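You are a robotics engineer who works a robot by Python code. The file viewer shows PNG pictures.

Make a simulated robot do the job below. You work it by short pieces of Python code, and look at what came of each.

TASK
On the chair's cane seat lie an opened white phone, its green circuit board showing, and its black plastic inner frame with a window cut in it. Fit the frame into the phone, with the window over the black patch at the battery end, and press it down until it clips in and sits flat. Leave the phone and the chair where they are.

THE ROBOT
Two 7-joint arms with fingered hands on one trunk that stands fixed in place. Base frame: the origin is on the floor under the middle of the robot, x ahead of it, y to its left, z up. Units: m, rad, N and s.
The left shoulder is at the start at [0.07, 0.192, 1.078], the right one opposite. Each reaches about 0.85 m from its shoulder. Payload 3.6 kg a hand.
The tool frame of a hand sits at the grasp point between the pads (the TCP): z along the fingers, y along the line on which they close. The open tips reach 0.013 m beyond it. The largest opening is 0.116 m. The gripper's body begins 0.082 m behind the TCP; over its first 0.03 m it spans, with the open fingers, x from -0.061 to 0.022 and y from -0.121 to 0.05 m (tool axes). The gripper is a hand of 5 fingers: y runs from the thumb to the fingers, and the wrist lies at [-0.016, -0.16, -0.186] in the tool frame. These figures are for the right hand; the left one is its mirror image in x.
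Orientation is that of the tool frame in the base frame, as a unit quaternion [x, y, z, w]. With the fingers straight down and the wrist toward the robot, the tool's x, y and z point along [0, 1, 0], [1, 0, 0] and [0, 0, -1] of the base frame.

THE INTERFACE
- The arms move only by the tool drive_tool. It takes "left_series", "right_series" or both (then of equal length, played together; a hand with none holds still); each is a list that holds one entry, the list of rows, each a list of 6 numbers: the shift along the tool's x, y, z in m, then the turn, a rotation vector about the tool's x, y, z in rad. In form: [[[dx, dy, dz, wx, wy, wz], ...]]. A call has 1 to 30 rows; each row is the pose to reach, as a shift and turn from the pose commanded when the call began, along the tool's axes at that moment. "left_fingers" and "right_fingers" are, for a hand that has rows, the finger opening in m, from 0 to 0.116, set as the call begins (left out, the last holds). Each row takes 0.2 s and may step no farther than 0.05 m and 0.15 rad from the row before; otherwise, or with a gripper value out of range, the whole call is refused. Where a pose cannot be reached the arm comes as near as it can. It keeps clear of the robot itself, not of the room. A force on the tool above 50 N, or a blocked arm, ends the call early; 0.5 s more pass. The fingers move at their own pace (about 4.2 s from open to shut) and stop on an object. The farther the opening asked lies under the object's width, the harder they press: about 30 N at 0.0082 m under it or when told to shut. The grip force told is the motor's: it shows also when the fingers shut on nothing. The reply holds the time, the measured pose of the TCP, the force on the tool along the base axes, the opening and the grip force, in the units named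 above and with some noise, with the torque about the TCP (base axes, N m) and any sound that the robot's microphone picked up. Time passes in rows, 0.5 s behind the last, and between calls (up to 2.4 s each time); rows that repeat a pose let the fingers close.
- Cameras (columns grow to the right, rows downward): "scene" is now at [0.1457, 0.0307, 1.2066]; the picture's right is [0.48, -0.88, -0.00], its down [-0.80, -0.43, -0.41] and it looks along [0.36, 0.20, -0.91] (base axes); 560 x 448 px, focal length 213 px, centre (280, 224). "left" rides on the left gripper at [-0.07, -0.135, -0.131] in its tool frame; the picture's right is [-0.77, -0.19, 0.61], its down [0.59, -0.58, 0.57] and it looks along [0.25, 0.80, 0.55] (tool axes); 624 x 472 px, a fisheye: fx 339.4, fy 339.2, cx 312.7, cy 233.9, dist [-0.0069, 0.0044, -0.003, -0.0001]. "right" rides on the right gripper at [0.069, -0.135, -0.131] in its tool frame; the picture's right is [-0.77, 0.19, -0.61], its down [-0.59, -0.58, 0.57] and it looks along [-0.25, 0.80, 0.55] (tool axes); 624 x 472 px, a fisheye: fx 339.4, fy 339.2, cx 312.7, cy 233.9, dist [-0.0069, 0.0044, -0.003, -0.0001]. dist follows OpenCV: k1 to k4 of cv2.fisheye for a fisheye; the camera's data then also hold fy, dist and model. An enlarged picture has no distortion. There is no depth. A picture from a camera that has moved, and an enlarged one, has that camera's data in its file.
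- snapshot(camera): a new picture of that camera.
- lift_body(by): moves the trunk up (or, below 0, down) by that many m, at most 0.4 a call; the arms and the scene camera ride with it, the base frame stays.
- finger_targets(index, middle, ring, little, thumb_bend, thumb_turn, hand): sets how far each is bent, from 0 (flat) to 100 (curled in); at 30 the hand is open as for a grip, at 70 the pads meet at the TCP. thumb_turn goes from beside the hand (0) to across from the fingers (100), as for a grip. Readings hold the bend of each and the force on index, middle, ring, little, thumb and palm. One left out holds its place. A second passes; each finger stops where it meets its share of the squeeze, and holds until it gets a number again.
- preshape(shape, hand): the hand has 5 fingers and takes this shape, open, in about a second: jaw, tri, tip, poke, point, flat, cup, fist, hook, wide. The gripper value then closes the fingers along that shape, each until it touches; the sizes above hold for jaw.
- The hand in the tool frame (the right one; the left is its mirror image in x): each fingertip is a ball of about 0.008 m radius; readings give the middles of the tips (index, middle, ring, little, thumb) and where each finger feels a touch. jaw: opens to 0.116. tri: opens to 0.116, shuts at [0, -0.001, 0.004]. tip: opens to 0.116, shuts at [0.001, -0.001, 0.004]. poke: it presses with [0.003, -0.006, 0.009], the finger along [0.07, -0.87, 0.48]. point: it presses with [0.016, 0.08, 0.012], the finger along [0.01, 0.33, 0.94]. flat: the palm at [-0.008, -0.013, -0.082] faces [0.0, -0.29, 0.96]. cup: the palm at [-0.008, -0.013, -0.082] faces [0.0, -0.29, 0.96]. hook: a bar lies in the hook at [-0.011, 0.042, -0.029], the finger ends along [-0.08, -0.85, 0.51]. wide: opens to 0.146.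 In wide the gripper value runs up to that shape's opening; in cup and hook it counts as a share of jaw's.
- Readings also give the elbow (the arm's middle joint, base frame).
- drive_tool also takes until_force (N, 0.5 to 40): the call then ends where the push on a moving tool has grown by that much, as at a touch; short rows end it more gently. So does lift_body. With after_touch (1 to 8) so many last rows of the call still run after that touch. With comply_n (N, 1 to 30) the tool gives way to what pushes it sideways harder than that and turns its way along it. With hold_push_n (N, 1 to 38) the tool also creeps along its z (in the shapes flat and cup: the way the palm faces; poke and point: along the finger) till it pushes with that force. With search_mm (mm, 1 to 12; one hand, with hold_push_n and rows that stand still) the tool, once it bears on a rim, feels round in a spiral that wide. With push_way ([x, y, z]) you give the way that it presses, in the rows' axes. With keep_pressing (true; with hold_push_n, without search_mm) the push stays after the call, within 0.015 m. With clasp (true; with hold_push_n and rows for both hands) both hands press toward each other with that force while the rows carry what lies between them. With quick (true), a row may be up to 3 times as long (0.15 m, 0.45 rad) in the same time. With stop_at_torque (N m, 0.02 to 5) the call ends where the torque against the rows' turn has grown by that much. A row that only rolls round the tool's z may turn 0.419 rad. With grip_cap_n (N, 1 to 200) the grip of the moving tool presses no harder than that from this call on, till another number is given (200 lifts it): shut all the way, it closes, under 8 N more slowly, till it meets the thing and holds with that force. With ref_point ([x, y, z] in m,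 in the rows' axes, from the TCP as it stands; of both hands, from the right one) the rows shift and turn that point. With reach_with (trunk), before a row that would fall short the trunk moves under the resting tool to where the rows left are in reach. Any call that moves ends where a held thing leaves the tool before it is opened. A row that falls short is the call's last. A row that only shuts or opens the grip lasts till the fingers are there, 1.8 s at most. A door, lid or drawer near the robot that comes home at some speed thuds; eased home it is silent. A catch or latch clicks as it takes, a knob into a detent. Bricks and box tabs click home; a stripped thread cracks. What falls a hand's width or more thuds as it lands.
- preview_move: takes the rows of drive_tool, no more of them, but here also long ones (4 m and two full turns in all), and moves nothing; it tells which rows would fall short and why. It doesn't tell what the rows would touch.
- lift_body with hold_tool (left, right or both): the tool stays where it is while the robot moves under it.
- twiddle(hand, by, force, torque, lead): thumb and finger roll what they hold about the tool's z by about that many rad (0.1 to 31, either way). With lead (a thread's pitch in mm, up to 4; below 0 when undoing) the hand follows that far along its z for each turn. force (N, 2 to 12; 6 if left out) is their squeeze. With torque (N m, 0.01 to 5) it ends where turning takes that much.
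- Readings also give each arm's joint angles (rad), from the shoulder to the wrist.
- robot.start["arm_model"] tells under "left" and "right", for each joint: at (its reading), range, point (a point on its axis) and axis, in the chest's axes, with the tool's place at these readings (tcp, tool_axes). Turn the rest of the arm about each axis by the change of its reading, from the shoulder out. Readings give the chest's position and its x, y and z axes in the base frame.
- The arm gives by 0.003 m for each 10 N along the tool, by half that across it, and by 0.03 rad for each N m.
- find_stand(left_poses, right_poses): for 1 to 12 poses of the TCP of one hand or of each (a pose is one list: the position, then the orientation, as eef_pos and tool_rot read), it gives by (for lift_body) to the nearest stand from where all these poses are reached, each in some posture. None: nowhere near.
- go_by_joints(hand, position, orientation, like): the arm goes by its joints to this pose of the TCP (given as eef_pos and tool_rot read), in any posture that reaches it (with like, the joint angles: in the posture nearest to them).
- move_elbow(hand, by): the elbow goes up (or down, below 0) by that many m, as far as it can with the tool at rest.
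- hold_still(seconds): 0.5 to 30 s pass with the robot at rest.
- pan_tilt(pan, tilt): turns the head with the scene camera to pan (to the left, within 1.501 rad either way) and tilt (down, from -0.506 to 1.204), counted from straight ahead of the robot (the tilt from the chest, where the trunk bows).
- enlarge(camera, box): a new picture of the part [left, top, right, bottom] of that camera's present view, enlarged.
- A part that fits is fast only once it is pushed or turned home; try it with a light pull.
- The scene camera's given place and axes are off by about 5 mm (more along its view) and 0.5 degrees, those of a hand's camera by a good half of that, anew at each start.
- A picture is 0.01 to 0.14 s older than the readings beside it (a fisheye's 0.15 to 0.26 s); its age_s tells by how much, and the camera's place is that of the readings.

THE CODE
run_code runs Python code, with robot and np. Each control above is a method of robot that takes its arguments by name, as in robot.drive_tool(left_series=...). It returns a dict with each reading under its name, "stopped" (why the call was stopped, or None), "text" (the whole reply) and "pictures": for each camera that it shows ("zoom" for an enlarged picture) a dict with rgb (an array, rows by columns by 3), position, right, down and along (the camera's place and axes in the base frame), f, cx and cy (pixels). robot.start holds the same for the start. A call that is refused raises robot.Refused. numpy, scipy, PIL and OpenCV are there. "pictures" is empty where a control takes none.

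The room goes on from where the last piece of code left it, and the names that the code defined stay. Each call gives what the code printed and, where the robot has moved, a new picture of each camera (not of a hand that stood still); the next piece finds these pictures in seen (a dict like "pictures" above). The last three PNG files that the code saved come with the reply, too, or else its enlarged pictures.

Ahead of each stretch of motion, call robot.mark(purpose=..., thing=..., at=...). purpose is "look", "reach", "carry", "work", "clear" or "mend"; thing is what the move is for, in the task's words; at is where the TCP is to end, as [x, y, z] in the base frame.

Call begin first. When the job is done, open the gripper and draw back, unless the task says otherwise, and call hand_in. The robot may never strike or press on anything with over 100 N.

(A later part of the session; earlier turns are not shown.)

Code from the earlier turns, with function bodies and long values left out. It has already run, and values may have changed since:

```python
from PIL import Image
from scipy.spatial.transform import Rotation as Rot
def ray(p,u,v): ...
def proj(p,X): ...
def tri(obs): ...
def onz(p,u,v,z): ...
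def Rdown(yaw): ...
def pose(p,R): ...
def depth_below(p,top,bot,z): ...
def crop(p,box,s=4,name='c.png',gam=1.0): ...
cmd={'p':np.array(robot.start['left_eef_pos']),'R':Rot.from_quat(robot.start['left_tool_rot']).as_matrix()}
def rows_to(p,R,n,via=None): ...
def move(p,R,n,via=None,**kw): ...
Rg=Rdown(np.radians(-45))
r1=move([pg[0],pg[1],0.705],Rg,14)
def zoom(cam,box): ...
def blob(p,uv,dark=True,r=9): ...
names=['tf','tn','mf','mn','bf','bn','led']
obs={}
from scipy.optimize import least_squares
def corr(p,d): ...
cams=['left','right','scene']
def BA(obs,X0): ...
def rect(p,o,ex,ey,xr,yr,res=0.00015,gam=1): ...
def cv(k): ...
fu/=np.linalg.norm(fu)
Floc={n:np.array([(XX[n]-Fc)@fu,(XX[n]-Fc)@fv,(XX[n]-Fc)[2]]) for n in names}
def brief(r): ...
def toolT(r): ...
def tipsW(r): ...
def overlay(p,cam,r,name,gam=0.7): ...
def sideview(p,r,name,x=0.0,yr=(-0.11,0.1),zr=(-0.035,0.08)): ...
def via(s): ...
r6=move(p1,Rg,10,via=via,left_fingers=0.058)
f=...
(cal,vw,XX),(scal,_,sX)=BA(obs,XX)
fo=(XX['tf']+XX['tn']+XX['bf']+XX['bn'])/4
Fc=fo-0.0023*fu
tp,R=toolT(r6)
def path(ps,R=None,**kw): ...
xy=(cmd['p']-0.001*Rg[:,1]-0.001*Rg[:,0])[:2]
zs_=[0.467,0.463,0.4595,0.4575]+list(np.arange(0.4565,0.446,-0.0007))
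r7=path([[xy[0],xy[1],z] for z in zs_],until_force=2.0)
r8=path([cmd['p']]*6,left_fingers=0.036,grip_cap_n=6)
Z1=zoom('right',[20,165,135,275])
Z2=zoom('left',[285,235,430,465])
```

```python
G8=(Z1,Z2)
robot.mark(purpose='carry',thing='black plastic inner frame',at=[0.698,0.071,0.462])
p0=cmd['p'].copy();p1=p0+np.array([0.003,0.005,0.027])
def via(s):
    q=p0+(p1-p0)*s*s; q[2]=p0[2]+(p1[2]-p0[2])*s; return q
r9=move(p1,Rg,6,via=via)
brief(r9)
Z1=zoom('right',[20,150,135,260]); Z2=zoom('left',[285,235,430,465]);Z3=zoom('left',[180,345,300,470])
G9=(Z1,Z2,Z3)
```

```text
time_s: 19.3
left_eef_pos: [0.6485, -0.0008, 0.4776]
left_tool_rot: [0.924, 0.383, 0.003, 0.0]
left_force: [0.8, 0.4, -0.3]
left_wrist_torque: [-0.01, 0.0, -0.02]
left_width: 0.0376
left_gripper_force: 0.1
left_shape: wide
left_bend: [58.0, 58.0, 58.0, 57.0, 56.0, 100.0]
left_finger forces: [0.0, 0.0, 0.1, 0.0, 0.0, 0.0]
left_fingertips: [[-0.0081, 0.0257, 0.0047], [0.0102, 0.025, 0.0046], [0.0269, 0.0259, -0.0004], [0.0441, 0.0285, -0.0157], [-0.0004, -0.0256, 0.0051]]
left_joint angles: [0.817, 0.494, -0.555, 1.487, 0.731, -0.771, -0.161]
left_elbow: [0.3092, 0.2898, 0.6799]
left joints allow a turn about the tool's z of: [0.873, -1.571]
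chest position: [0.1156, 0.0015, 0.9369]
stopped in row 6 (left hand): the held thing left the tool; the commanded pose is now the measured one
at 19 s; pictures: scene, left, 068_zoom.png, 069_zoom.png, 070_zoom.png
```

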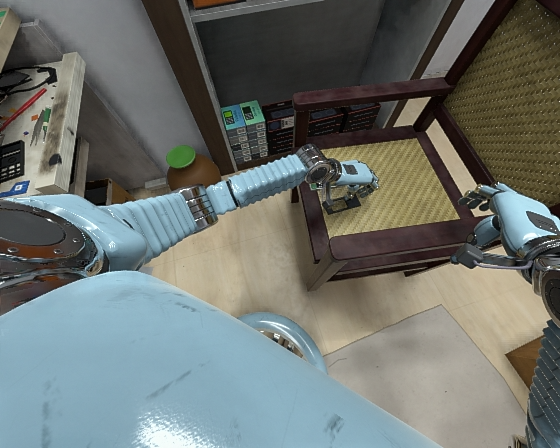

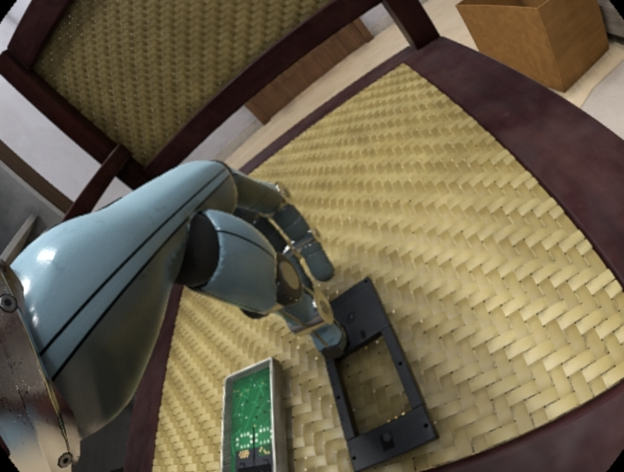

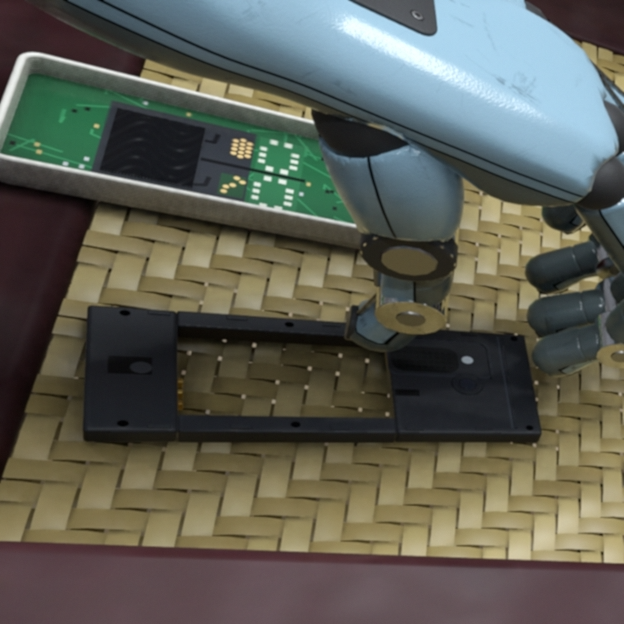

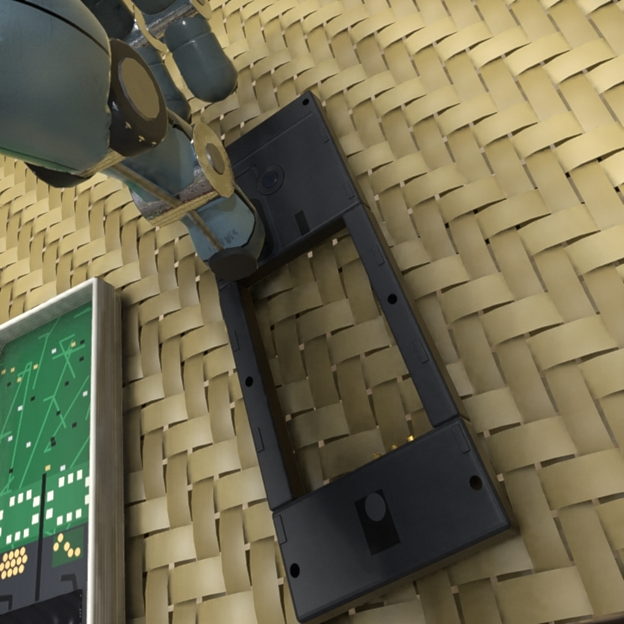

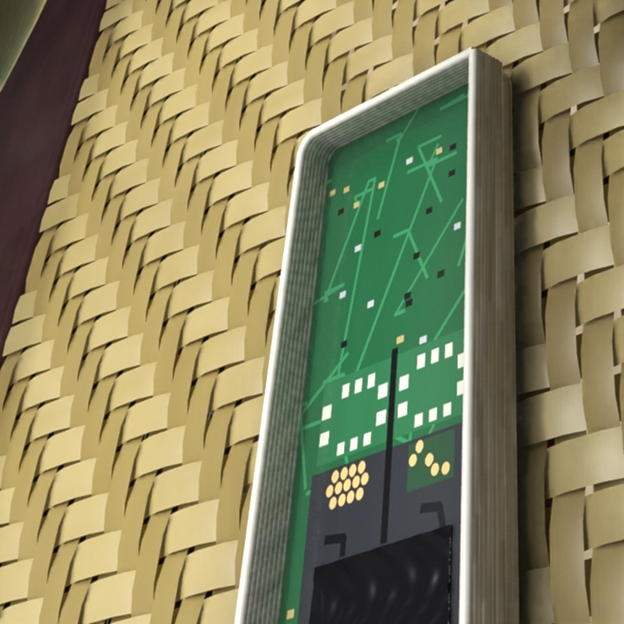

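```python
def fitframe(views,x0=None,flat=None):
    # views: list of (corrected picture, features); returns centre (top face), rotation
    if x0 is None: x0=np.r_[Fc,0,0,np.radians(-45)]
    def T(x): return x[:3],Rot.from_euler('xyz',x[3:]).as_matrix()
    def res(x):
        c,R=T(x);r=[]
        for q,f in views:
            ns=list(f);r+=list((proj(q,c+np.array([Floc[n] for n in ns])@R.T)-np.array([f[n] for n in ns])).ravel())
        if flat is not None: r+=[(x[2]-flat)*1e5,x[3]*1e4,x[4]*1e4]
        return np.array(r)
    s=least_squares(res,x0,x_scale=0.001)
    return s.x,np.sqrt(np.mean(s.fun**2))
def show(x,e): print(x[:3],np.degrees(x[3:]).round(2),'rms',round(e,2))
f8={n:blob(G8[1],q,True,r) for n,q,r in [('tn',(262,72),7),('mn',(342,277),10),('mf',(190,369),8),('bf',(227,575),12),('bn',(424,477),12)]}
f9={n:blob(G9[1],q,True,r) for n,q,r in [('tn',(306,102),7),('mn',(392,299),10),('mf',(249,382),8),('bf',(295,571),12),('bn',(475,482),12)]}
x8,e=fitframe([(corr(G8[1],cal['left']),f8)]);show(x8,e)
x9,e=fitframe([(corr(G9[1],cal['left']),f9)]);show(x9,e)
x6,e=fitframe([(corr(obs['Z2'][1],cal['left']),obs['Z2'][2])]);show(x6,e)
robot.mark(purpose='mend',thing='black plastic inner frame',at=[0.634,0.009,0.452])
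r10=robot.finger_targets(index=39,middle=39,ring=24,little=24,thumb_bend=70,hand='left')
brief(r10)
Z1=zoom('right',[35,140,155,260]);sideview(Z1,r10,'c.png',yr=(-0.06,0.09));overlay(Z1,'right',r10,'a.png')
```

```text
[0.6191 0.021  0.4454] [  0.02  -0.32 -45.07] rms 0.21
[0.6219 0.0234 0.4475] [ -0.15  -0.17 -45.21] rms 0.06
[0.6205 0.0187 0.4469] [  0.09  -0.28 -45.28] rms 0.15
time_s: 20.6
left_eef_pos: [0.6485, -0.0008, 0.4775]
left_tool_rot: [0.924, 0.383, 0.002, -0.001]
left_force: [0.3, -0.1, 0.0]
left_mean force: [-0.08, -0.21, -0.09]
left_wrist_torque: [-0.01, -0.02, -0.02]
left_width: 0.0487
left_gripper_force: 0.0
left_shape: fingers
left_bend: [49.0, 49.0, 49.0, 59.0, 56.0, 100.0]
left_finger forces: [0.0, 0.0, 0.0, 0.0, 0.0, 0.1]
left_fingertips: [[-0.0071, 0.0392, 0.0051], [0.0101, 0.0374, 0.0048], [0.0269, 0.038, 0.0001], [0.0398, 0.028, -0.0138], [-0.0007, -0.0252, 0.0048]]
left_joint angles: [0.817, 0.494, -0.555, 1.487, 0.733, -0.771, -0.161]
left_elbow: [0.3092, 0.2898, 0.6799]
chest position: [0.1157, 0.0015, 0.9369]
at 21 s; pictures: scene, left, c.png, a.png
```

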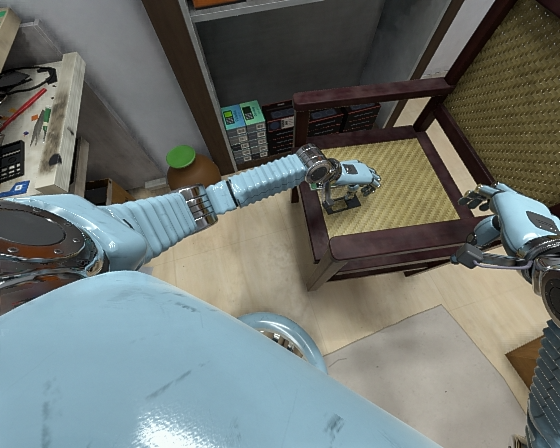

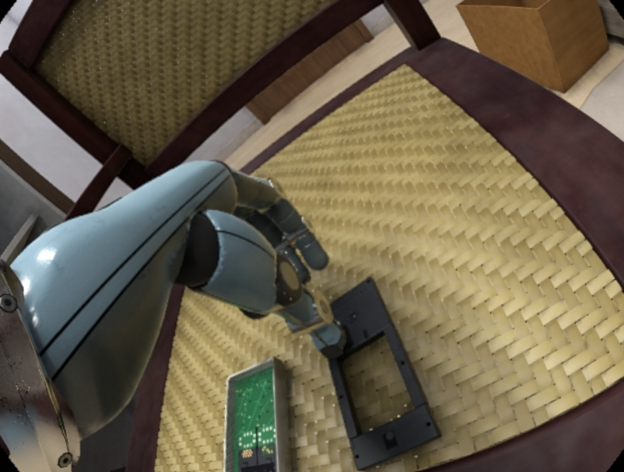

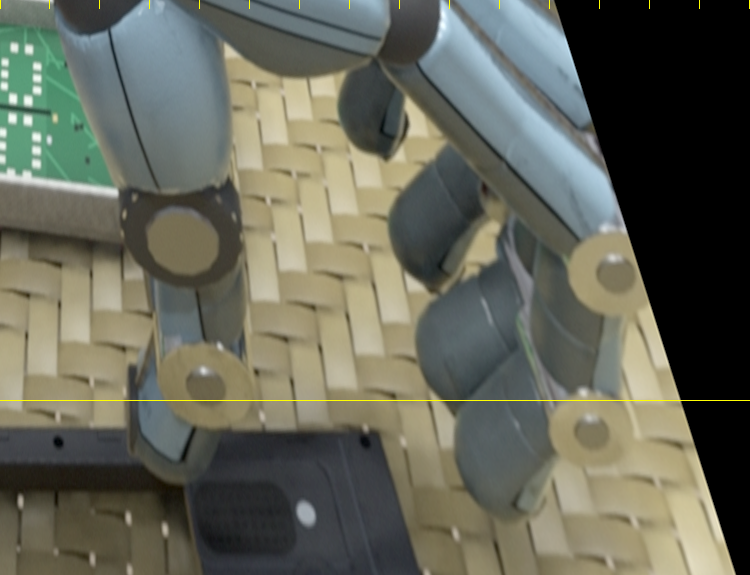

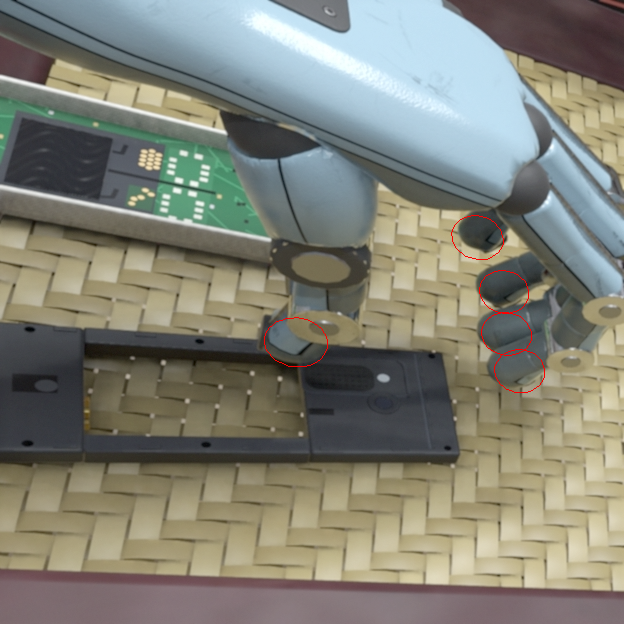

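```python
s_=robot.snapshot(camera='left');print(s_.keys());print(s_['text'])
Z1=zoom('right',[35,140,155,260]);sideview(Z1,r10,'c.png',yr=(-0.06,0.09))
```

```text
dict_keys(['stopped', 'text', 'taken', 'pictures'])
taken
at 21 s; pictures: c.png
```

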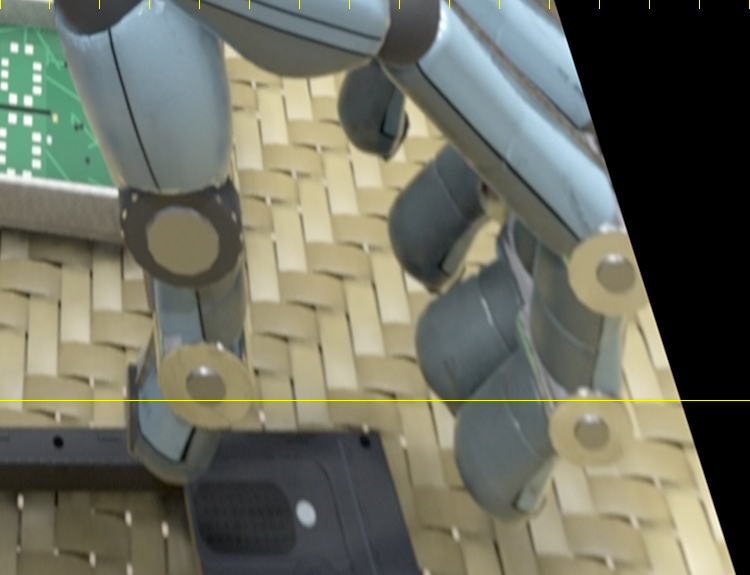

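```python
x9f,e=fitframe([(corr(G9[1],cal['left']),f9)],flat=0.4465);show(x9f,e)
Fc2=np.array([0.6222,0.0234,0.4463])
pg=Fc2+0.0007*Rg[:,0]+0.0138*fu
r11=move([pg[0],pg[1],0.468],Rg,5)
brief(r11)
```

```text
[0.6224 0.0234 0.4465] [ -0.    -0.   -45.18] rms 0.7
time_s: 22.1
left_eef_pos: [0.6322, 0.0155, 0.4678]
left_tool_rot: [0.924, 0.383, 0.002, 0.0]
left_force: [0.5, 0.7, -0.3]
left_wrist_torque: [0.0, 0.0, -0.01]
left_width: 0.0553
left_gripper_force: 0.1
left_shape: fingers
left_bend: [41.0, 39.0, 37.0, 57.0, 61.0, 100.0]
left_finger forces: [0.0, 0.0, 0.0, 0.0, 0.0, 0.0]
left_fingertips: [[-0.0092, 0.0492, 0.0034], [0.0097, 0.0531, 0.0047], [0.0289, 0.0567, -0.003], [0.0402, 0.0297, -0.0124], [-0.0015, -0.0211, 0.0046]]
left_joint angles: [0.756, 0.527, -0.552, 1.538, 0.735, -0.75, -0.169]
left_elbow: [0.291, 0.3047, 0.6733]
left joints allow a turn about the tool's z of: [0.873, -1.396]
chest position: [0.1157, 0.0015, 0.9369]
at 22 s; pictures: scene, left
```

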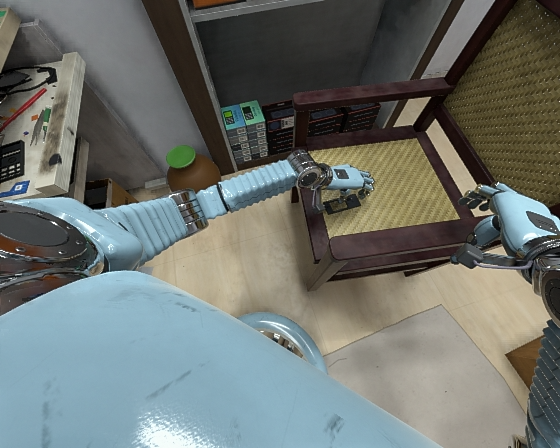

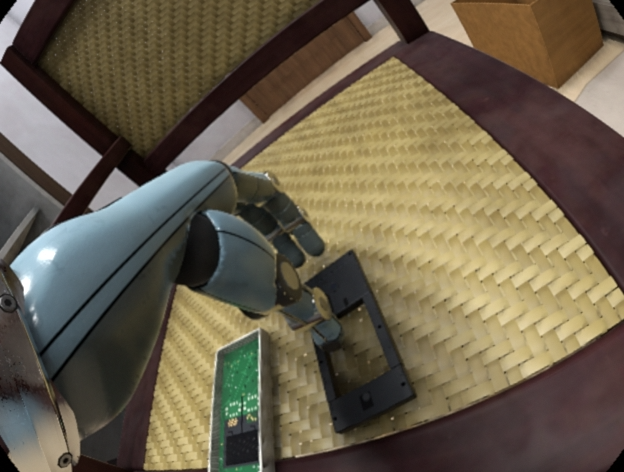

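```python
r12=robot.finger_targets(thumb_bend=72,hand='left')
brief(r12)
Z1=zoom('right',[35,150,155,270]);sideview(Z1,r12,'c.png',yr=(-0.05,0.09));overlay(Z1,'right',r12,'a.png')
```

```text
time_s: 23.4
left_eef_pos: [0.6323, 0.0153, 0.4678]
left_tool_rot: [0.924, 0.383, 0.002, -0.001]
left_force: [0.0, 0.6, 0.5]
left_mean force: [-0.18, -0.02, 0.19]
left_wrist_torque: [-0.05, 0.05, 0.0]
left_width: 0.0452
left_gripper_force: 0.3
left_shape: fingers
left_bend: [41.0, 39.0, 33.0, 57.0, 61.0, 100.0]
left_finger forces: [0.0, 0.0, 0.1, 0.0, 0.0, 0.1]
left_fingertips: [[-0.009, 0.0507, 0.0045], [0.0097, 0.0531, 0.0047], [0.0283, 0.0603, -0.0033], [0.0402, 0.0297, -0.0124], [-0.0018, -0.0099, 0.003]]
left_joint angles: [0.757, 0.527, -0.552, 1.536, 0.735, -0.752, -0.169]
left_elbow: [0.288, 0.3047, 0.6767]
chest position: [0.1156, 0.0015, 0.9369]
at 23 s; pictures: scene, left, c.png, a.png
```

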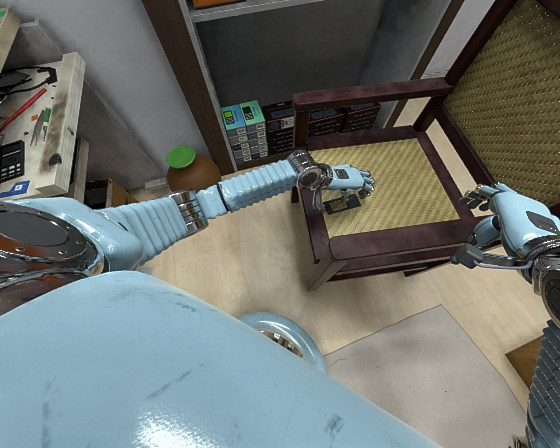

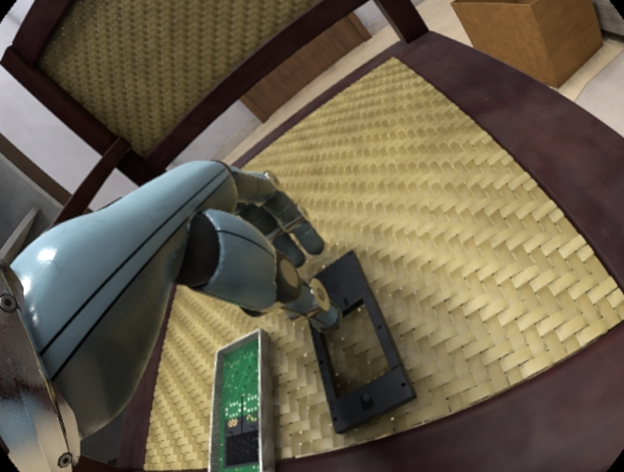

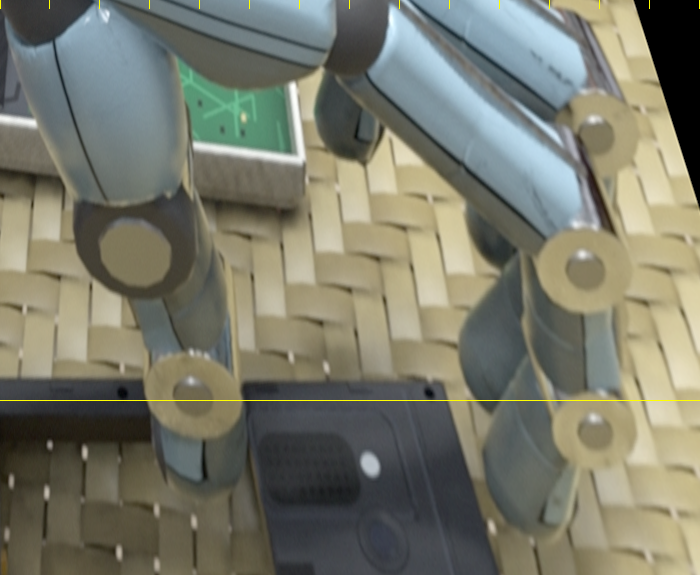

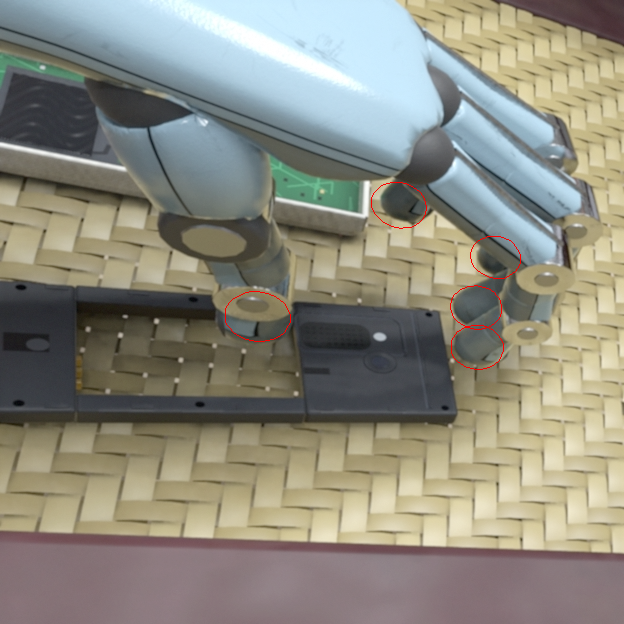

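```python
r13=robot.finger_targets(index=34,middle=35,hand='left')
brief(r13)
Z1=zoom('right',[35,150,155,270]);sideview(Z1,r13,'c.png',yr=(-0.05,0.09))
Z2=zoom('left',[280,215,425,445]);overlay(Z2,'left',r13,'b.png')
def autofeat(p,cam,x,ns,rad=0.0024):
    q=corr(p,cal[cam]);R=Rot.from_euler('xyz',x[3:]).as_matrix();f={}
    for n in ns:
        P=x[:3]+R@Floc[n];uv=proj(q,P)[0]
        sc=max(np.linalg.norm(proj(q,P+R[:,i]*rad)[0]-uv) for i in (0,1))
        f[n]=(uv,sc)
    return f
print(autofeat(Z2,'left',x9,names))
```

```text
time_s: 24.7
left_eef_pos: [0.6323, 0.0154, 0.4678]
left_tool_rot: [0.924, 0.383, 0.002, -0.001]
left_force: [0.2, -0.2, -0.2]
left_mean force: [-0.07, -0.08, 0.13]
left_wrist_torque: [-0.02, 0.01, -0.01]
left_width: 0.0521
left_gripper_force: 0.1
left_shape: fingers
left_bend: [38.0, 36.0, 31.0, 57.0, 61.0, 100.0]
left_finger forces: [0.1, 0.0, 0.0, 0.0, 0.0, 0.1]
left_fingertips: [[-0.009, 0.0541, 0.0042], [0.0091, 0.058, 0.0038], [0.0281, 0.0652, -0.0034], [0.0402, 0.0297, -0.0124], [-0.0017, -0.0136, 0.003]]
left_joint angles: [0.757, 0.527, -0.552, 1.536, 0.735, -0.752, -0.169]
left_elbow: [0.288, 0.3047, 0.6767]
chest position: [0.1156, 0.0015, 0.9369]
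{'tf': (array([174.4112, 169.6759]), np.float64(7.041887564190055)), 'tn': (array([280.8127,  92.7448]), np.float64(7.713789392569013)), 'mf': (array([216.086 , 354.9063]), np.float64(8.759681056757376)), 'mn': (array([353.5734, 268.3002]), np.float64(9.783732165475195)), 'bf': (array([251.3543, 520.4722]), np.float64(12.367805850913374)), 'bn': (array([420.9599, 425.5622]), np.float64(12.743979587450617)), 'led': (array([212.868 , 186.1797]), np.float64(7.5993279287419675))}
at 25 s; pictures: scene, left, c.png, b.png
```

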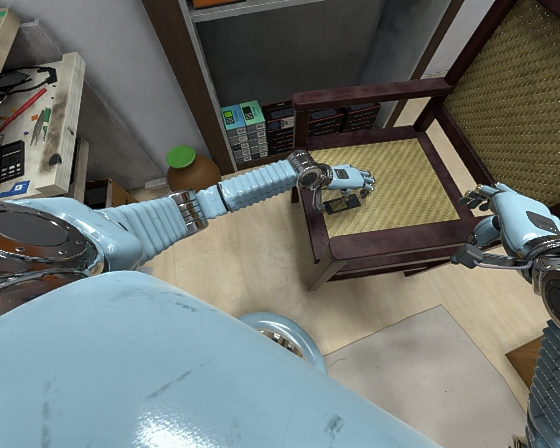

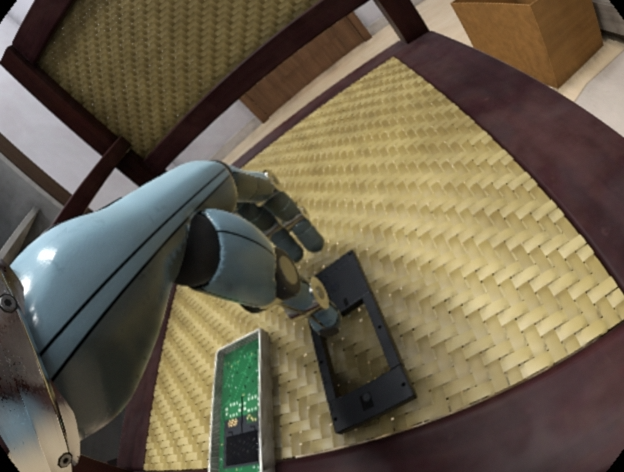

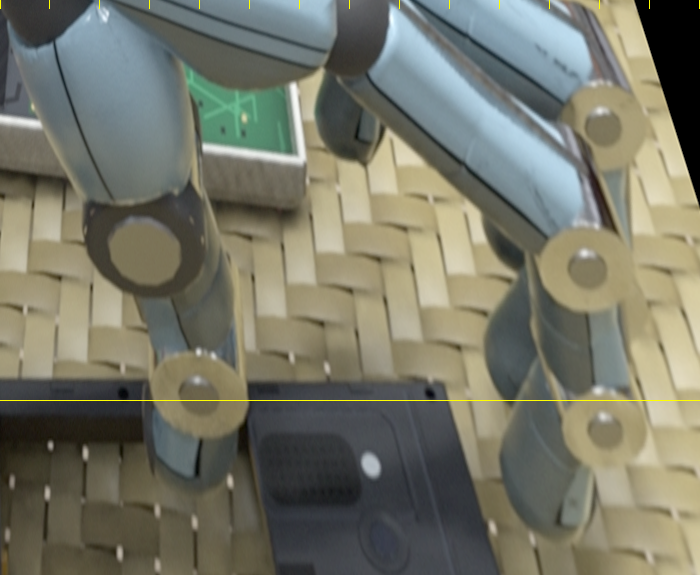

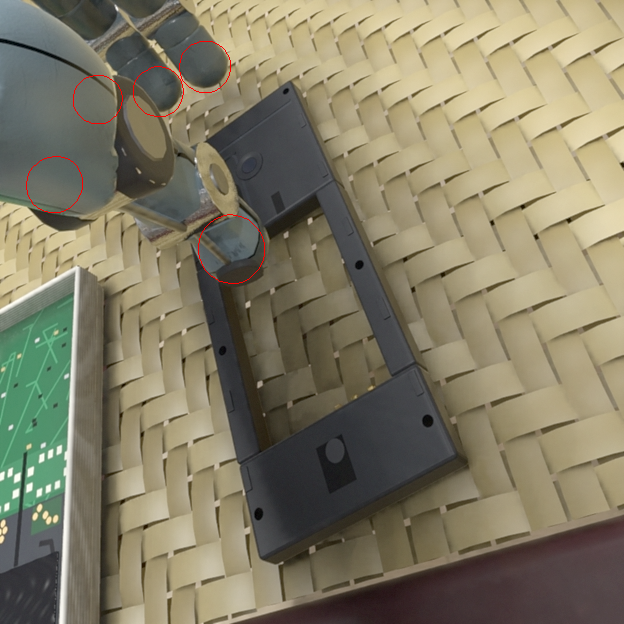

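```python
f13={n:blob(Z2,q,True,r) for n,q,r in [('tn',(286,90),7),('mn',(359,265),10),('mf',(222,351),8),('bf',(258,514),12),('bn',(428,421),12)]}
x13,e=fitframe([(corr(Z2,cal['left']),f13)]);show(x13,e)
x13f,e=fitframe([(corr(Z2,cal['left']),f13)],flat=0.4463);show(x13f,e)
tp,R=toolT(r13)
for a in (0.0145,0.058): print(R.T@(x13[:3]+a*fu-tp))
tp8,R8=toolT(r8)
for a in (0.0145,0.058): print('at first grip (felt -0.023, 0.020)',R8.T@(x8[:3]+a*fu-tp8))
Rt=Rg@Rot.from_rotvec([np.radians(-2),0,0]).as_matrix()
print((np.array(r13['left_fingertips'])@Rt.T)[:,2])
```

```text
[0.622  0.0217 0.4459] [  0.14  -0.45 -45.32] rms 0.23
[0.6216 0.0218 0.4463] [ -0.    -0.   -45.23] rms 0.38
[-0.0029  0.0028  0.0219]
[-0.003   0.0463  0.0219]
at first grip (felt -0.023, 0.020) [-0.0027 -0.0233  0.0077]
at first grip (felt -0.023, 0.020) [-0.0028  0.0202  0.0078]
[-0.0023 -0.0018  0.0057  0.0134 -0.0035]
at 25 s; pictures: none, as the robot has not moved
```

```python
xy=(tp+0.0061*Rg[:,1]-0.002*Rg[:,0])[:2]
robot.mark(purpose='reach',thing='black plastic inner frame',at=[float(xy[0]),float(xy[1]),0.451])
st=cmd['p'][:2]
ps=[list(st+(xy-st)*0.5)+[0.4665],list(xy)+[0.464],list(xy)+[0.461],list(xy)+[0.458],list(xy)+[0.4555]]+[list(xy)+[z] for z in np.arange(0.454,0.446,-0.0006)]
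r14=path(ps,R=Rt,until_force=3.5,grip_cap_n=12)
brief(r14)
```

```text
time_s: 27.5
left_eef_pos: [0.6353, 0.0119, 0.4557]
left_tool_rot: [0.923, 0.384, 0.007, 0.015]
left_force: [-0.8, 0.1, 1.5]
left_wrist_torque: [0.03, -0.01, -0.03]
left_width: 0.0513
left_gripper_force: 1.0
left_shape: fingers
left_bend: [34.0, 35.0, 24.0, 50.0, 70.0, 100.0]
left_finger forces: [0.0, 0.0, 0.1, 0.0, 1.7, 0.0]
left_fingertips: [[-0.0094, 0.059, 0.0049], [0.0087, 0.0588, 0.0051], [0.0285, 0.0779, -0.0029], [0.0413, 0.0404, -0.0118], [-0.0029, -0.0062, 0.0022]]
left_touch: [-, -, -, -, [-0.0025, -0.0033, 0.0093]]
left_joint angles: [0.749, 0.51, -0.564, 1.478, 0.764, -0.668, -0.218]
left_elbow: [0.2872, 0.3012, 0.6695]
left joints allow a turn about the tool's z of: [0.873, -1.047]
chest position: [0.1155, 0.0015, 0.9369]
stopped in row 12 (left hand): the force on the tool changed by as much as was asked; the commanded pose now lies on the row's line, as far along as the tool got
at 28 s; pictures: scene, left
```

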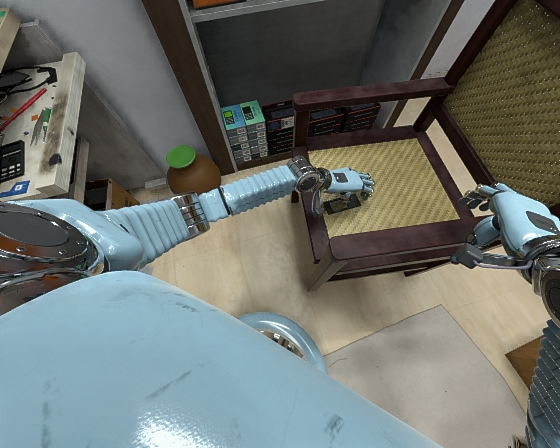

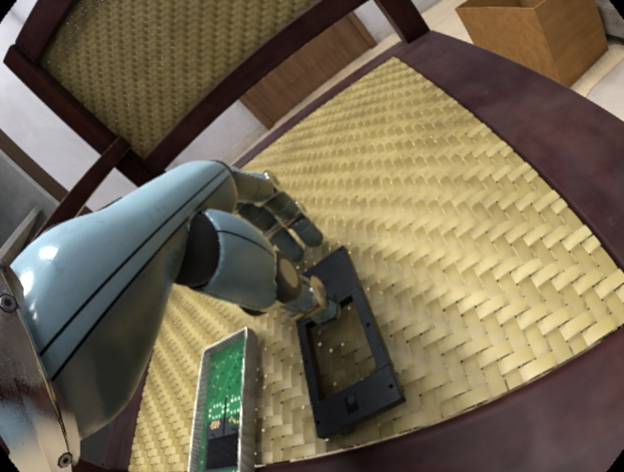

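```python
Rt=Rg@Rot.from_rotvec([np.radians(-3),0,0]).as_matrix()
st=cmd['p'][:2].copy();xy=st-0.0075*Rg[:2,1]
ps=[list(st+(xy-st)*0.15)+[0.457],list(st+(xy-st)*0.6)+[0.457],list(xy)+[0.456],list(xy)+[0.4545],list(xy)+[0.453]]+[list(xy)+[z] for z in np.arange(0.452,0.445,-0.0005)]
r15=path(ps,R=Rt,until_force=3.5)
brief(r15)
Z1=zoom('right',[30,165,150,285]);overlay(Z1,'right',r15,'a.png')
```

```text
time_s: 30.2
left_eef_pos: [0.6307, 0.0159, 0.4507]
left_tool_rot: [0.924, 0.383, 0.01, 0.024]
left_force: [-0.2, -1.3, 1.5]
left_wrist_torque: [0.0, 0.02, 0.01]
left_width: 0.0519
left_gripper_force: 1.3
left_shape: fingers
left_bend: [34.0, 35.0, 24.0, 43.0, 69.0, 100.0]
left_finger forces: [0.0, 0.0, 0.0, 0.1, 1.3, 0.0]
left_fingertips: [[-0.0094, 0.059, 0.0049], [0.0087, 0.0588, 0.0051], [0.0285, 0.0779, -0.0029], [0.042, 0.0508, -0.0123], [-0.0031, -0.0064, 0.0015]]
left_touch: [-, -, -, -, [-0.0068, -0.0125, 0.0116]]
left_joint angles: [0.724, 0.524, -0.562, 1.489, 0.778, -0.635, -0.237]
left_elbow: [0.2781, 0.307, 0.6706]
left joints allow a turn about the tool's z of: [0.873, -0.873]
chest position: [0.1156, 0.0015, 0.9369]
stopped in row 11 (left hand): the force on the tool changed by as much as was asked; the commanded pose now lies on the row's line, as far along as the tool got
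at 30 s; pictures: scene, left, a.png
```

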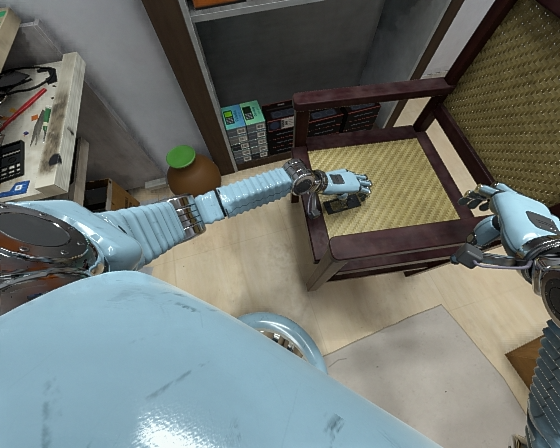

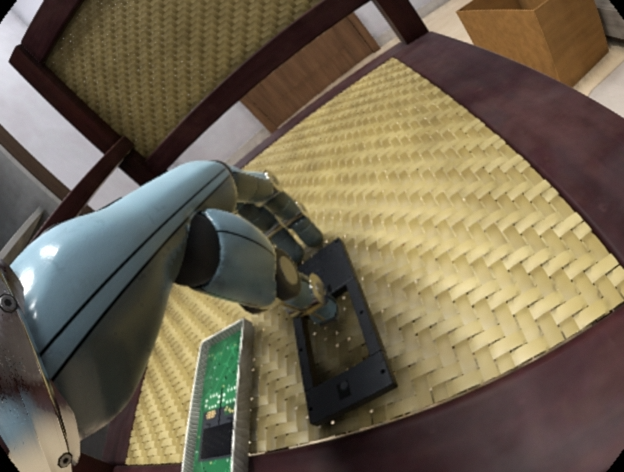

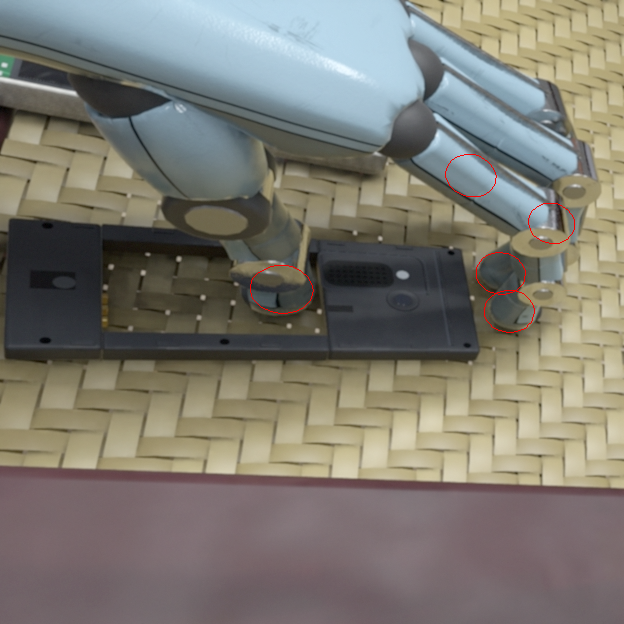

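```python
cmd['p']=np.array([xy[0],xy[1],0.4507]);cmd['R']=Rt
r16=robot.finger_targets(index=54,middle=54,hand='left')
brief(r16)
Z1=zoom('right',[25,165,145,285]);overlay(Z1,'right',r16,'a.png')
```

```text
time_s: 31.5
left_eef_pos: [0.6313, 0.0158, 0.4525]
left_tool_rot: [0.924, 0.382, 0.011, 0.026]
left_force: [1.6, -1.0, 3.5]
left_mean force: [0.68, -0.92, 1.88]
left_wrist_torque: [0.02, 0.01, -0.04]
left_width: 0.0428
left_gripper_force: 4.1
left_shape: fingers
left_bend: [43.0, 44.0, 24.0, 37.0, 70.0, 100.0]
left_finger forces: [1.4, 2.1, 0.0, 0.1, 4.3, 0.0]
left_fingertips: [[-0.0105, 0.0466, 0.0078], [0.0087, 0.0455, 0.0061], [0.0285, 0.0779, -0.0029], [0.0446, 0.0586, -0.0161], [-0.0017, -0.0107, 0.0041]]
left_touch: [[-0.0096, 0.0398, 0.0092], [0.0091, 0.0395, 0.0109], -, -, [-0.005, -0.0126, 0.0124]]
left_joint angles: [0.724, 0.525, -0.562, 1.494, 0.782, -0.635, -0.237]
left_elbow: [0.2781, 0.307, 0.6706]
chest position: [0.1156, 0.0013, 0.937]
at 32 s; pictures: scene, left, a.png
```

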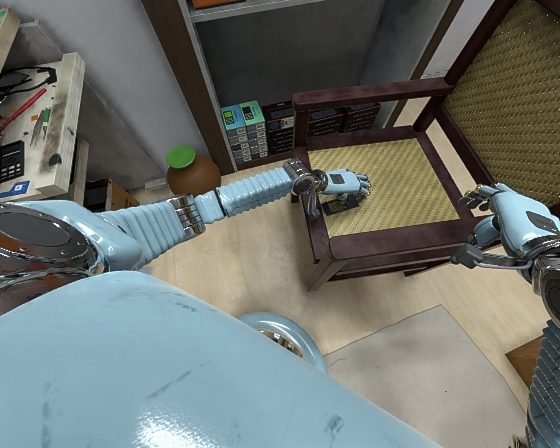

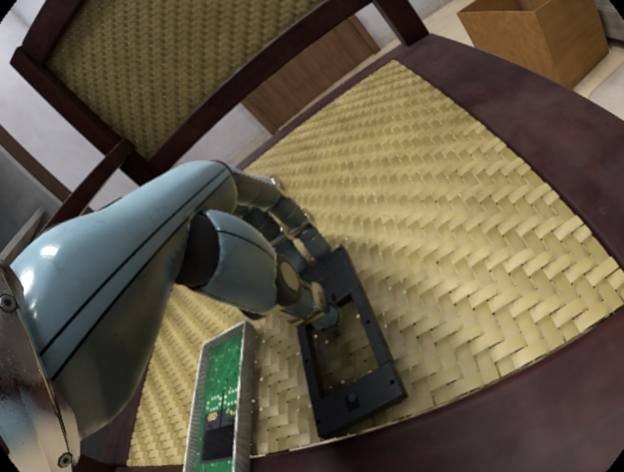

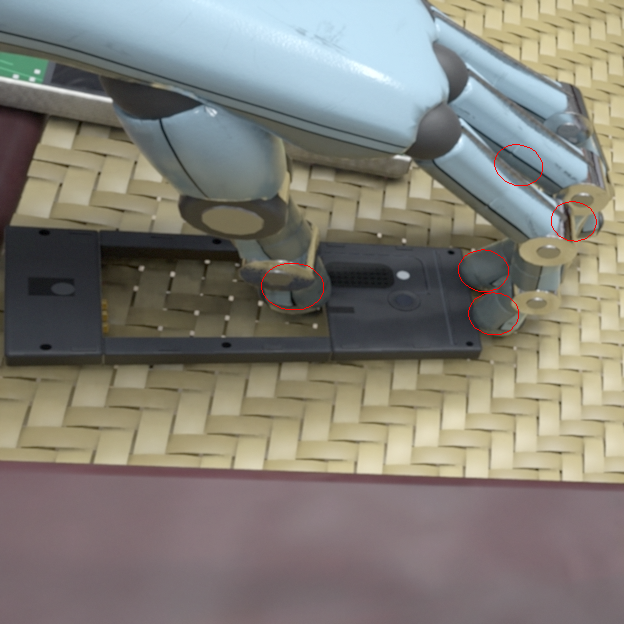

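```python
robot.mark(purpose='carry',thing='black plastic inner frame',at=[0.686,0.087,0.462])
ps=[list(xy)+[z] for z in [0.4507,0.4507,0.4507,0.4512,0.4525,0.4545,0.4565,0.458,0.4585]]
r17=path(ps)
brief(r17)
Z1=zoom('right',[22,160,142,280]);overlay(Z1,'right',r17,'a.png')
Z2=zoom('left',[280,215,425,445]);overlay(Z2,'left',r17,'b.png')
```

```text
time_s: 34.0
left_eef_pos: [0.6292, 0.0168, 0.4589]
left_tool_rot: [0.923, 0.383, 0.01, 0.025]
left_force: [-0.4, 0.3, 1.1]
left_wrist_torque: [0.0, 0.01, 0.01]
left_width: 0.0379
left_gripper_force: 0.2
left_shape: fingers
left_bend: [46.0, 47.0, 24.0, 29.0, 61.0, 100.0]
left_finger forces: [0.9, 0.1, 0.0, 0.0, 0.0, 0.0]
left_fingertips: [[-0.0095, 0.0421, 0.0077], [0.0097, 0.0398, 0.0066], [0.0285, 0.0779, -0.0029], [0.0459, 0.0658, -0.0196], [-0.0032, -0.0097, 0.0028]]
left_touch: [[-0.0099, 0.0417, 0.0145], -, -, -, -]
left_joint angles: [0.721, 0.531, -0.555, 1.518, 0.771, -0.656, -0.222]
left_elbow: [0.2838, 0.3124, 0.6744]
left joints allow a turn about the tool's z of: [0.873, -1.047]
chest position: [0.1155, 0.0016, 0.937]
stopped in row 9 (left hand): the held thing left the tool; the commanded pose is now the measured one
at 34 s; pictures: scene, left, a.png, b.png
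```

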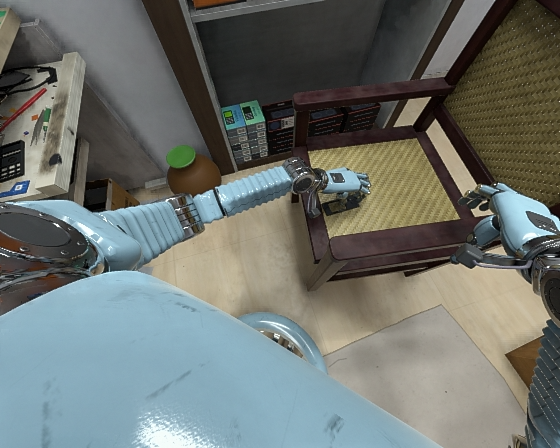

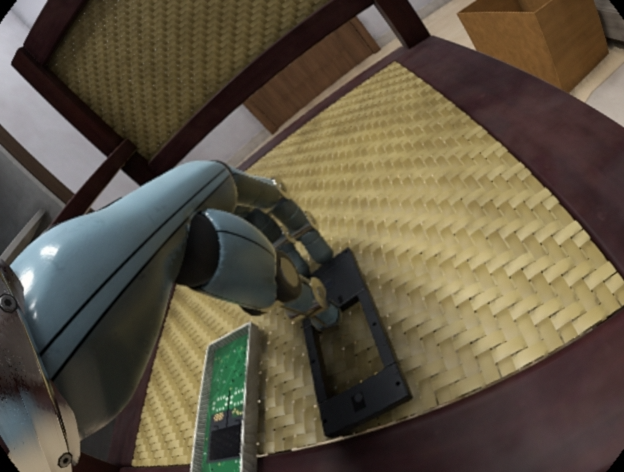

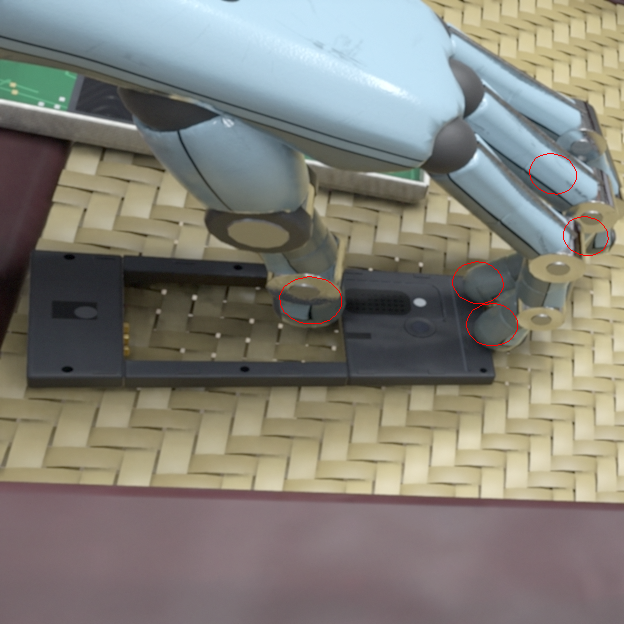

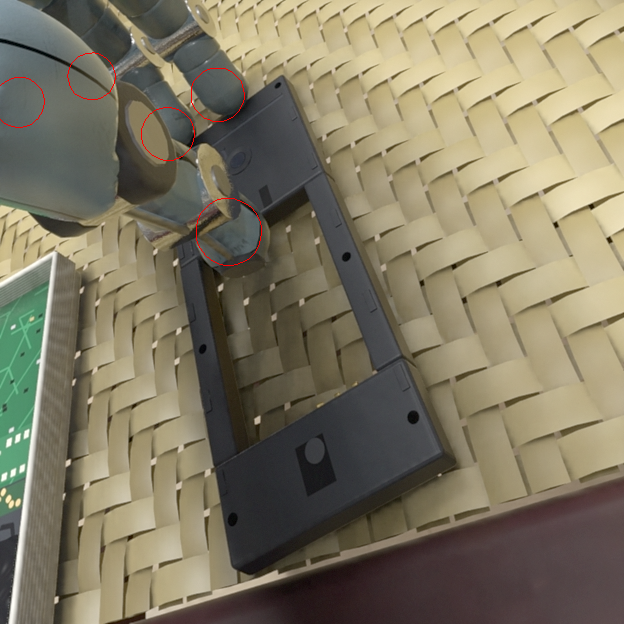

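```python
crop(r1['pictures']['left'],(540,0,620,60),10,'a.png')
robot.mark(purpose='mend',thing='black plastic inner frame',at=[0.624,0.022,0.466])
p1=cmd['p']+np.array([0,0,0.009])-0.004*Rg[:,1]
r18=move(p1,Rt,3)
r18=robot.finger_targets(index=29,middle=29,thumb_bend=82,hand='left')
brief(r18)
Rt=Rg@Rot.from_rotvec([np.radians(-8),0,0]).as_matrix()
r19=move(p1-0.004*Rg[:,1]+[0,0,-0.003],Rt,10)
brief(r19)
Z1=zoom('right',[22,150,142,270]);overlay(Z1,'right',r19,'b.png');sideview(Z1,r19,'c.png',yr=(-0.05,0.09))
```

```text
Traceback (most recent call last):
  File "code32", line 2, in <module>
    crop(r1['pictures']['left'],(540,0,620,60),10,'a.png')
         ~~~~~~~~~~~~~~^^^^^^^^
KeyError: 'left'
at 34 s; pictures: none, as the robot has not moved
```

```python
robot.mark(purpose='mend',thing='black plastic inner frame',at=[0.624,0.022,0.466])
p1=cmd['p']+np.array([0,0,0.008])-0.003*Rg[:,1]
r18=move(p1,Rt,3)
r18=robot.finger_targets(index=29,middle=29,thumb_bend=82,hand='left')
brief(r18)
Rt=Rg@Rot.from_rotvec([np.radians(-8),0,0]).as_matrix()
r19=move(p1-0.005*Rg[:,1]+[0,0,-0.003],Rt,10)
brief(r19)
Z1=zoom('right',[22,150,142,270]);overlay(Z1,'right',r19,'b.png');sideview(Z1,r19,'c.png',yr=(-0.05,0.09))
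```

```text
time_s: 36.4
left_eef_pos: [0.6277, 0.0203, 0.4659]
left_tool_rot: [0.924, 0.383, 0.01, 0.025]
left_force: [0.3, 0.5, 0.3]
left_mean force: [0.21, -0.38, 0.34]
left_wrist_torque: [-0.03, 0.0, -0.01]
left_width: 0.04
left_gripper_force: 0.0
left_shape: fingers
left_bend: [33.0, 33.0, 24.0, 28.0, 68.0, 100.0]
left_finger forces: [0.0, 0.0, 0.0, 0.0, 0.0, 0.0]
left_fingertips: [[-0.0101, 0.062, 0.0037], [0.0104, 0.0626, 0.0027], [0.0285, 0.0779, -0.0029], [0.0454, 0.0664, -0.022], [-0.0058, 0.0081, -0.0036]]
left_joint angles: [0.714, 0.545, -0.546, 1.553, 0.766, -0.679, -0.204]
left_elbow: [0.2755, 0.3113, 0.6713]
chest position: [0.1157, 0.0015, 0.9369]
time_s: 38.5
left_eef_pos: [0.6242, 0.0226, 0.4633]
left_tool_rot: [0.922, 0.382, 0.025, 0.063]
left_force: [0.8, 0.4, 0.4]
left_wrist_torque: [0.01, 0.02, -0.03]
left_width: 0.0519
left_gripper_force: 0.0
left_shape: fingers
left_bend: [28.0, 28.0, 24.0, 28.0, 70.0, 100.0]
left_finger forces: [0.0, 0.0, 0.0, 0.1, 0.1, 0.0]
left_fingertips: [[-0.0091, 0.0692, 0.0027], [0.01, 0.0712, 0.0056], [0.0285, 0.0779, -0.0029], [0.0456, 0.0679, -0.0201], [-0.0046, 0.0031, -0.0013]]
left_joint angles: [0.667, 0.565, -0.552, 1.552, 0.831, -0.55, -0.276]
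left_elbow: [0.2629, 0.3234, 0.6705]
left joints allow a turn about the tool's z of: [0.0, -0.698]
chest position: [0.1156, 0.0016, 0.9369]
at 39 s; pictures: scene, left, b.png, c.png
```

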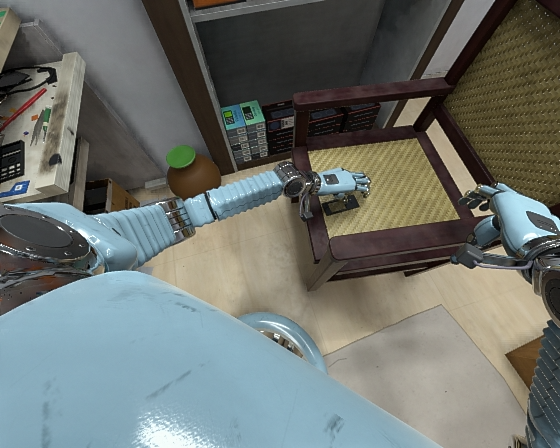

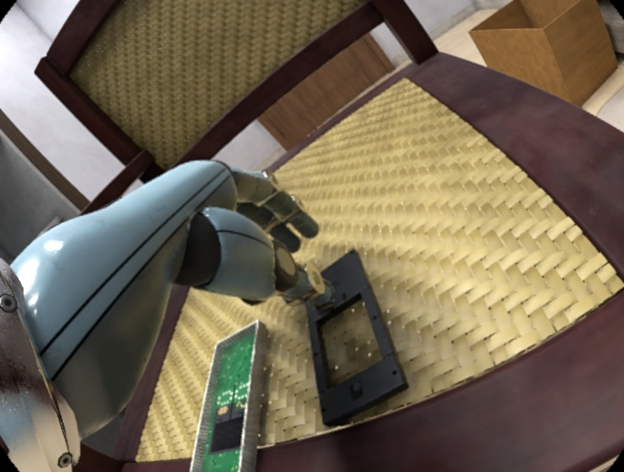

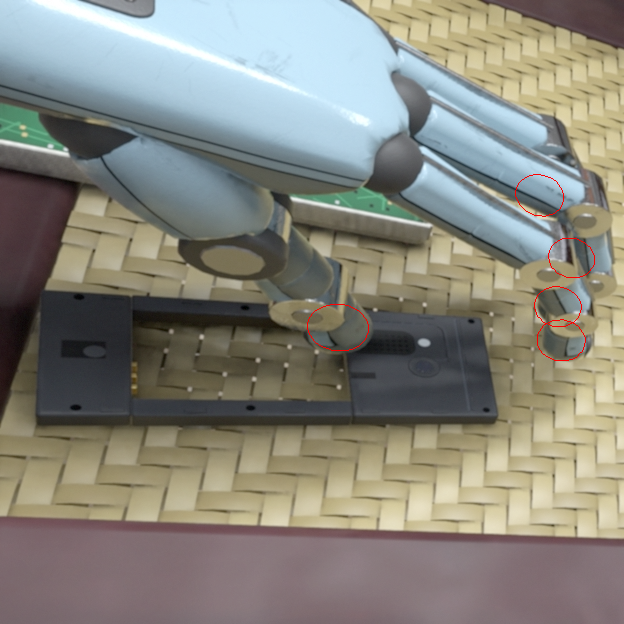

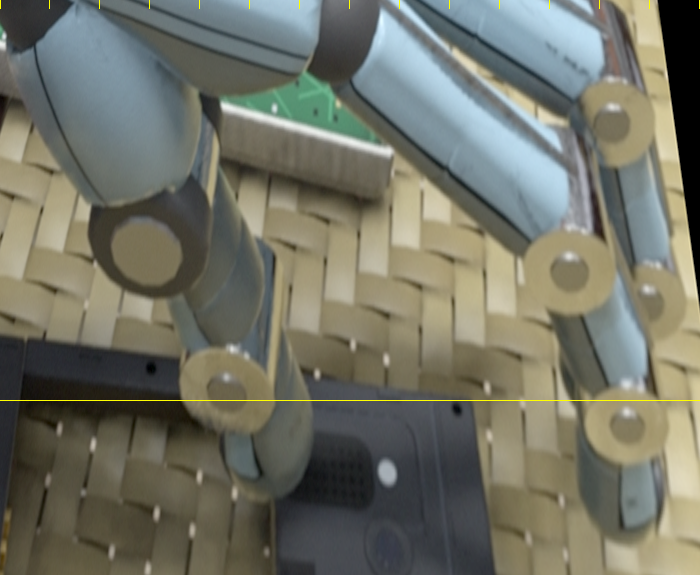

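```python
ims=[]
for i in range(3):
    r=robot.hold_still(seconds=0.5)
    print(r['time_s'],r['left_bend'],r['left_fingertips'])
    Zs=zoom('right',[45,165,135,255]);tp,R=toolT(r)
    ims.append(rect(corr(Zs,cal['right']),tp,R[:,1],-R[:,2],(-0.04,0.09),(-0.035,0.045),0.0002,0.7))
Image.fromarray(np.vstack(ims)).save('a.png')
r20=r
```

```text
39.0 [28.0, 28.0, 24.0, 28.0, 70.0, 100.0] [[-0.0091, 0.0692, 0.0027], [0.01, 0.0712, 0.0056], [0.0285, 0.0779, -0.0029], [0.0456, 0.0679, -0.0201], [-0.0046, 0.0031, -0.0013]]
39.5 [28.0, 28.0, 24.0, 28.0, 70.0, 100.0] [[-0.0091, 0.0692, 0.0027], [0.01, 0.0712, 0.0056], [0.0285, 0.0779, -0.0029], [0.0456, 0.0679, -0.0201], [-0.0046, 0.0031, -0.0013]]
40.0 [28.0, 28.0, 24.0, 28.0, 70.0, 100.0] [[-0.0091, 0.0692, 0.0027], [0.01, 0.0712, 0.0056], [0.0285, 0.0779, -0.0029], [0.0456, 0.0679, -0.0201], [-0.0046, 0.0031, -0.0013]]
at 40 s; pictures: scene, a.png
```

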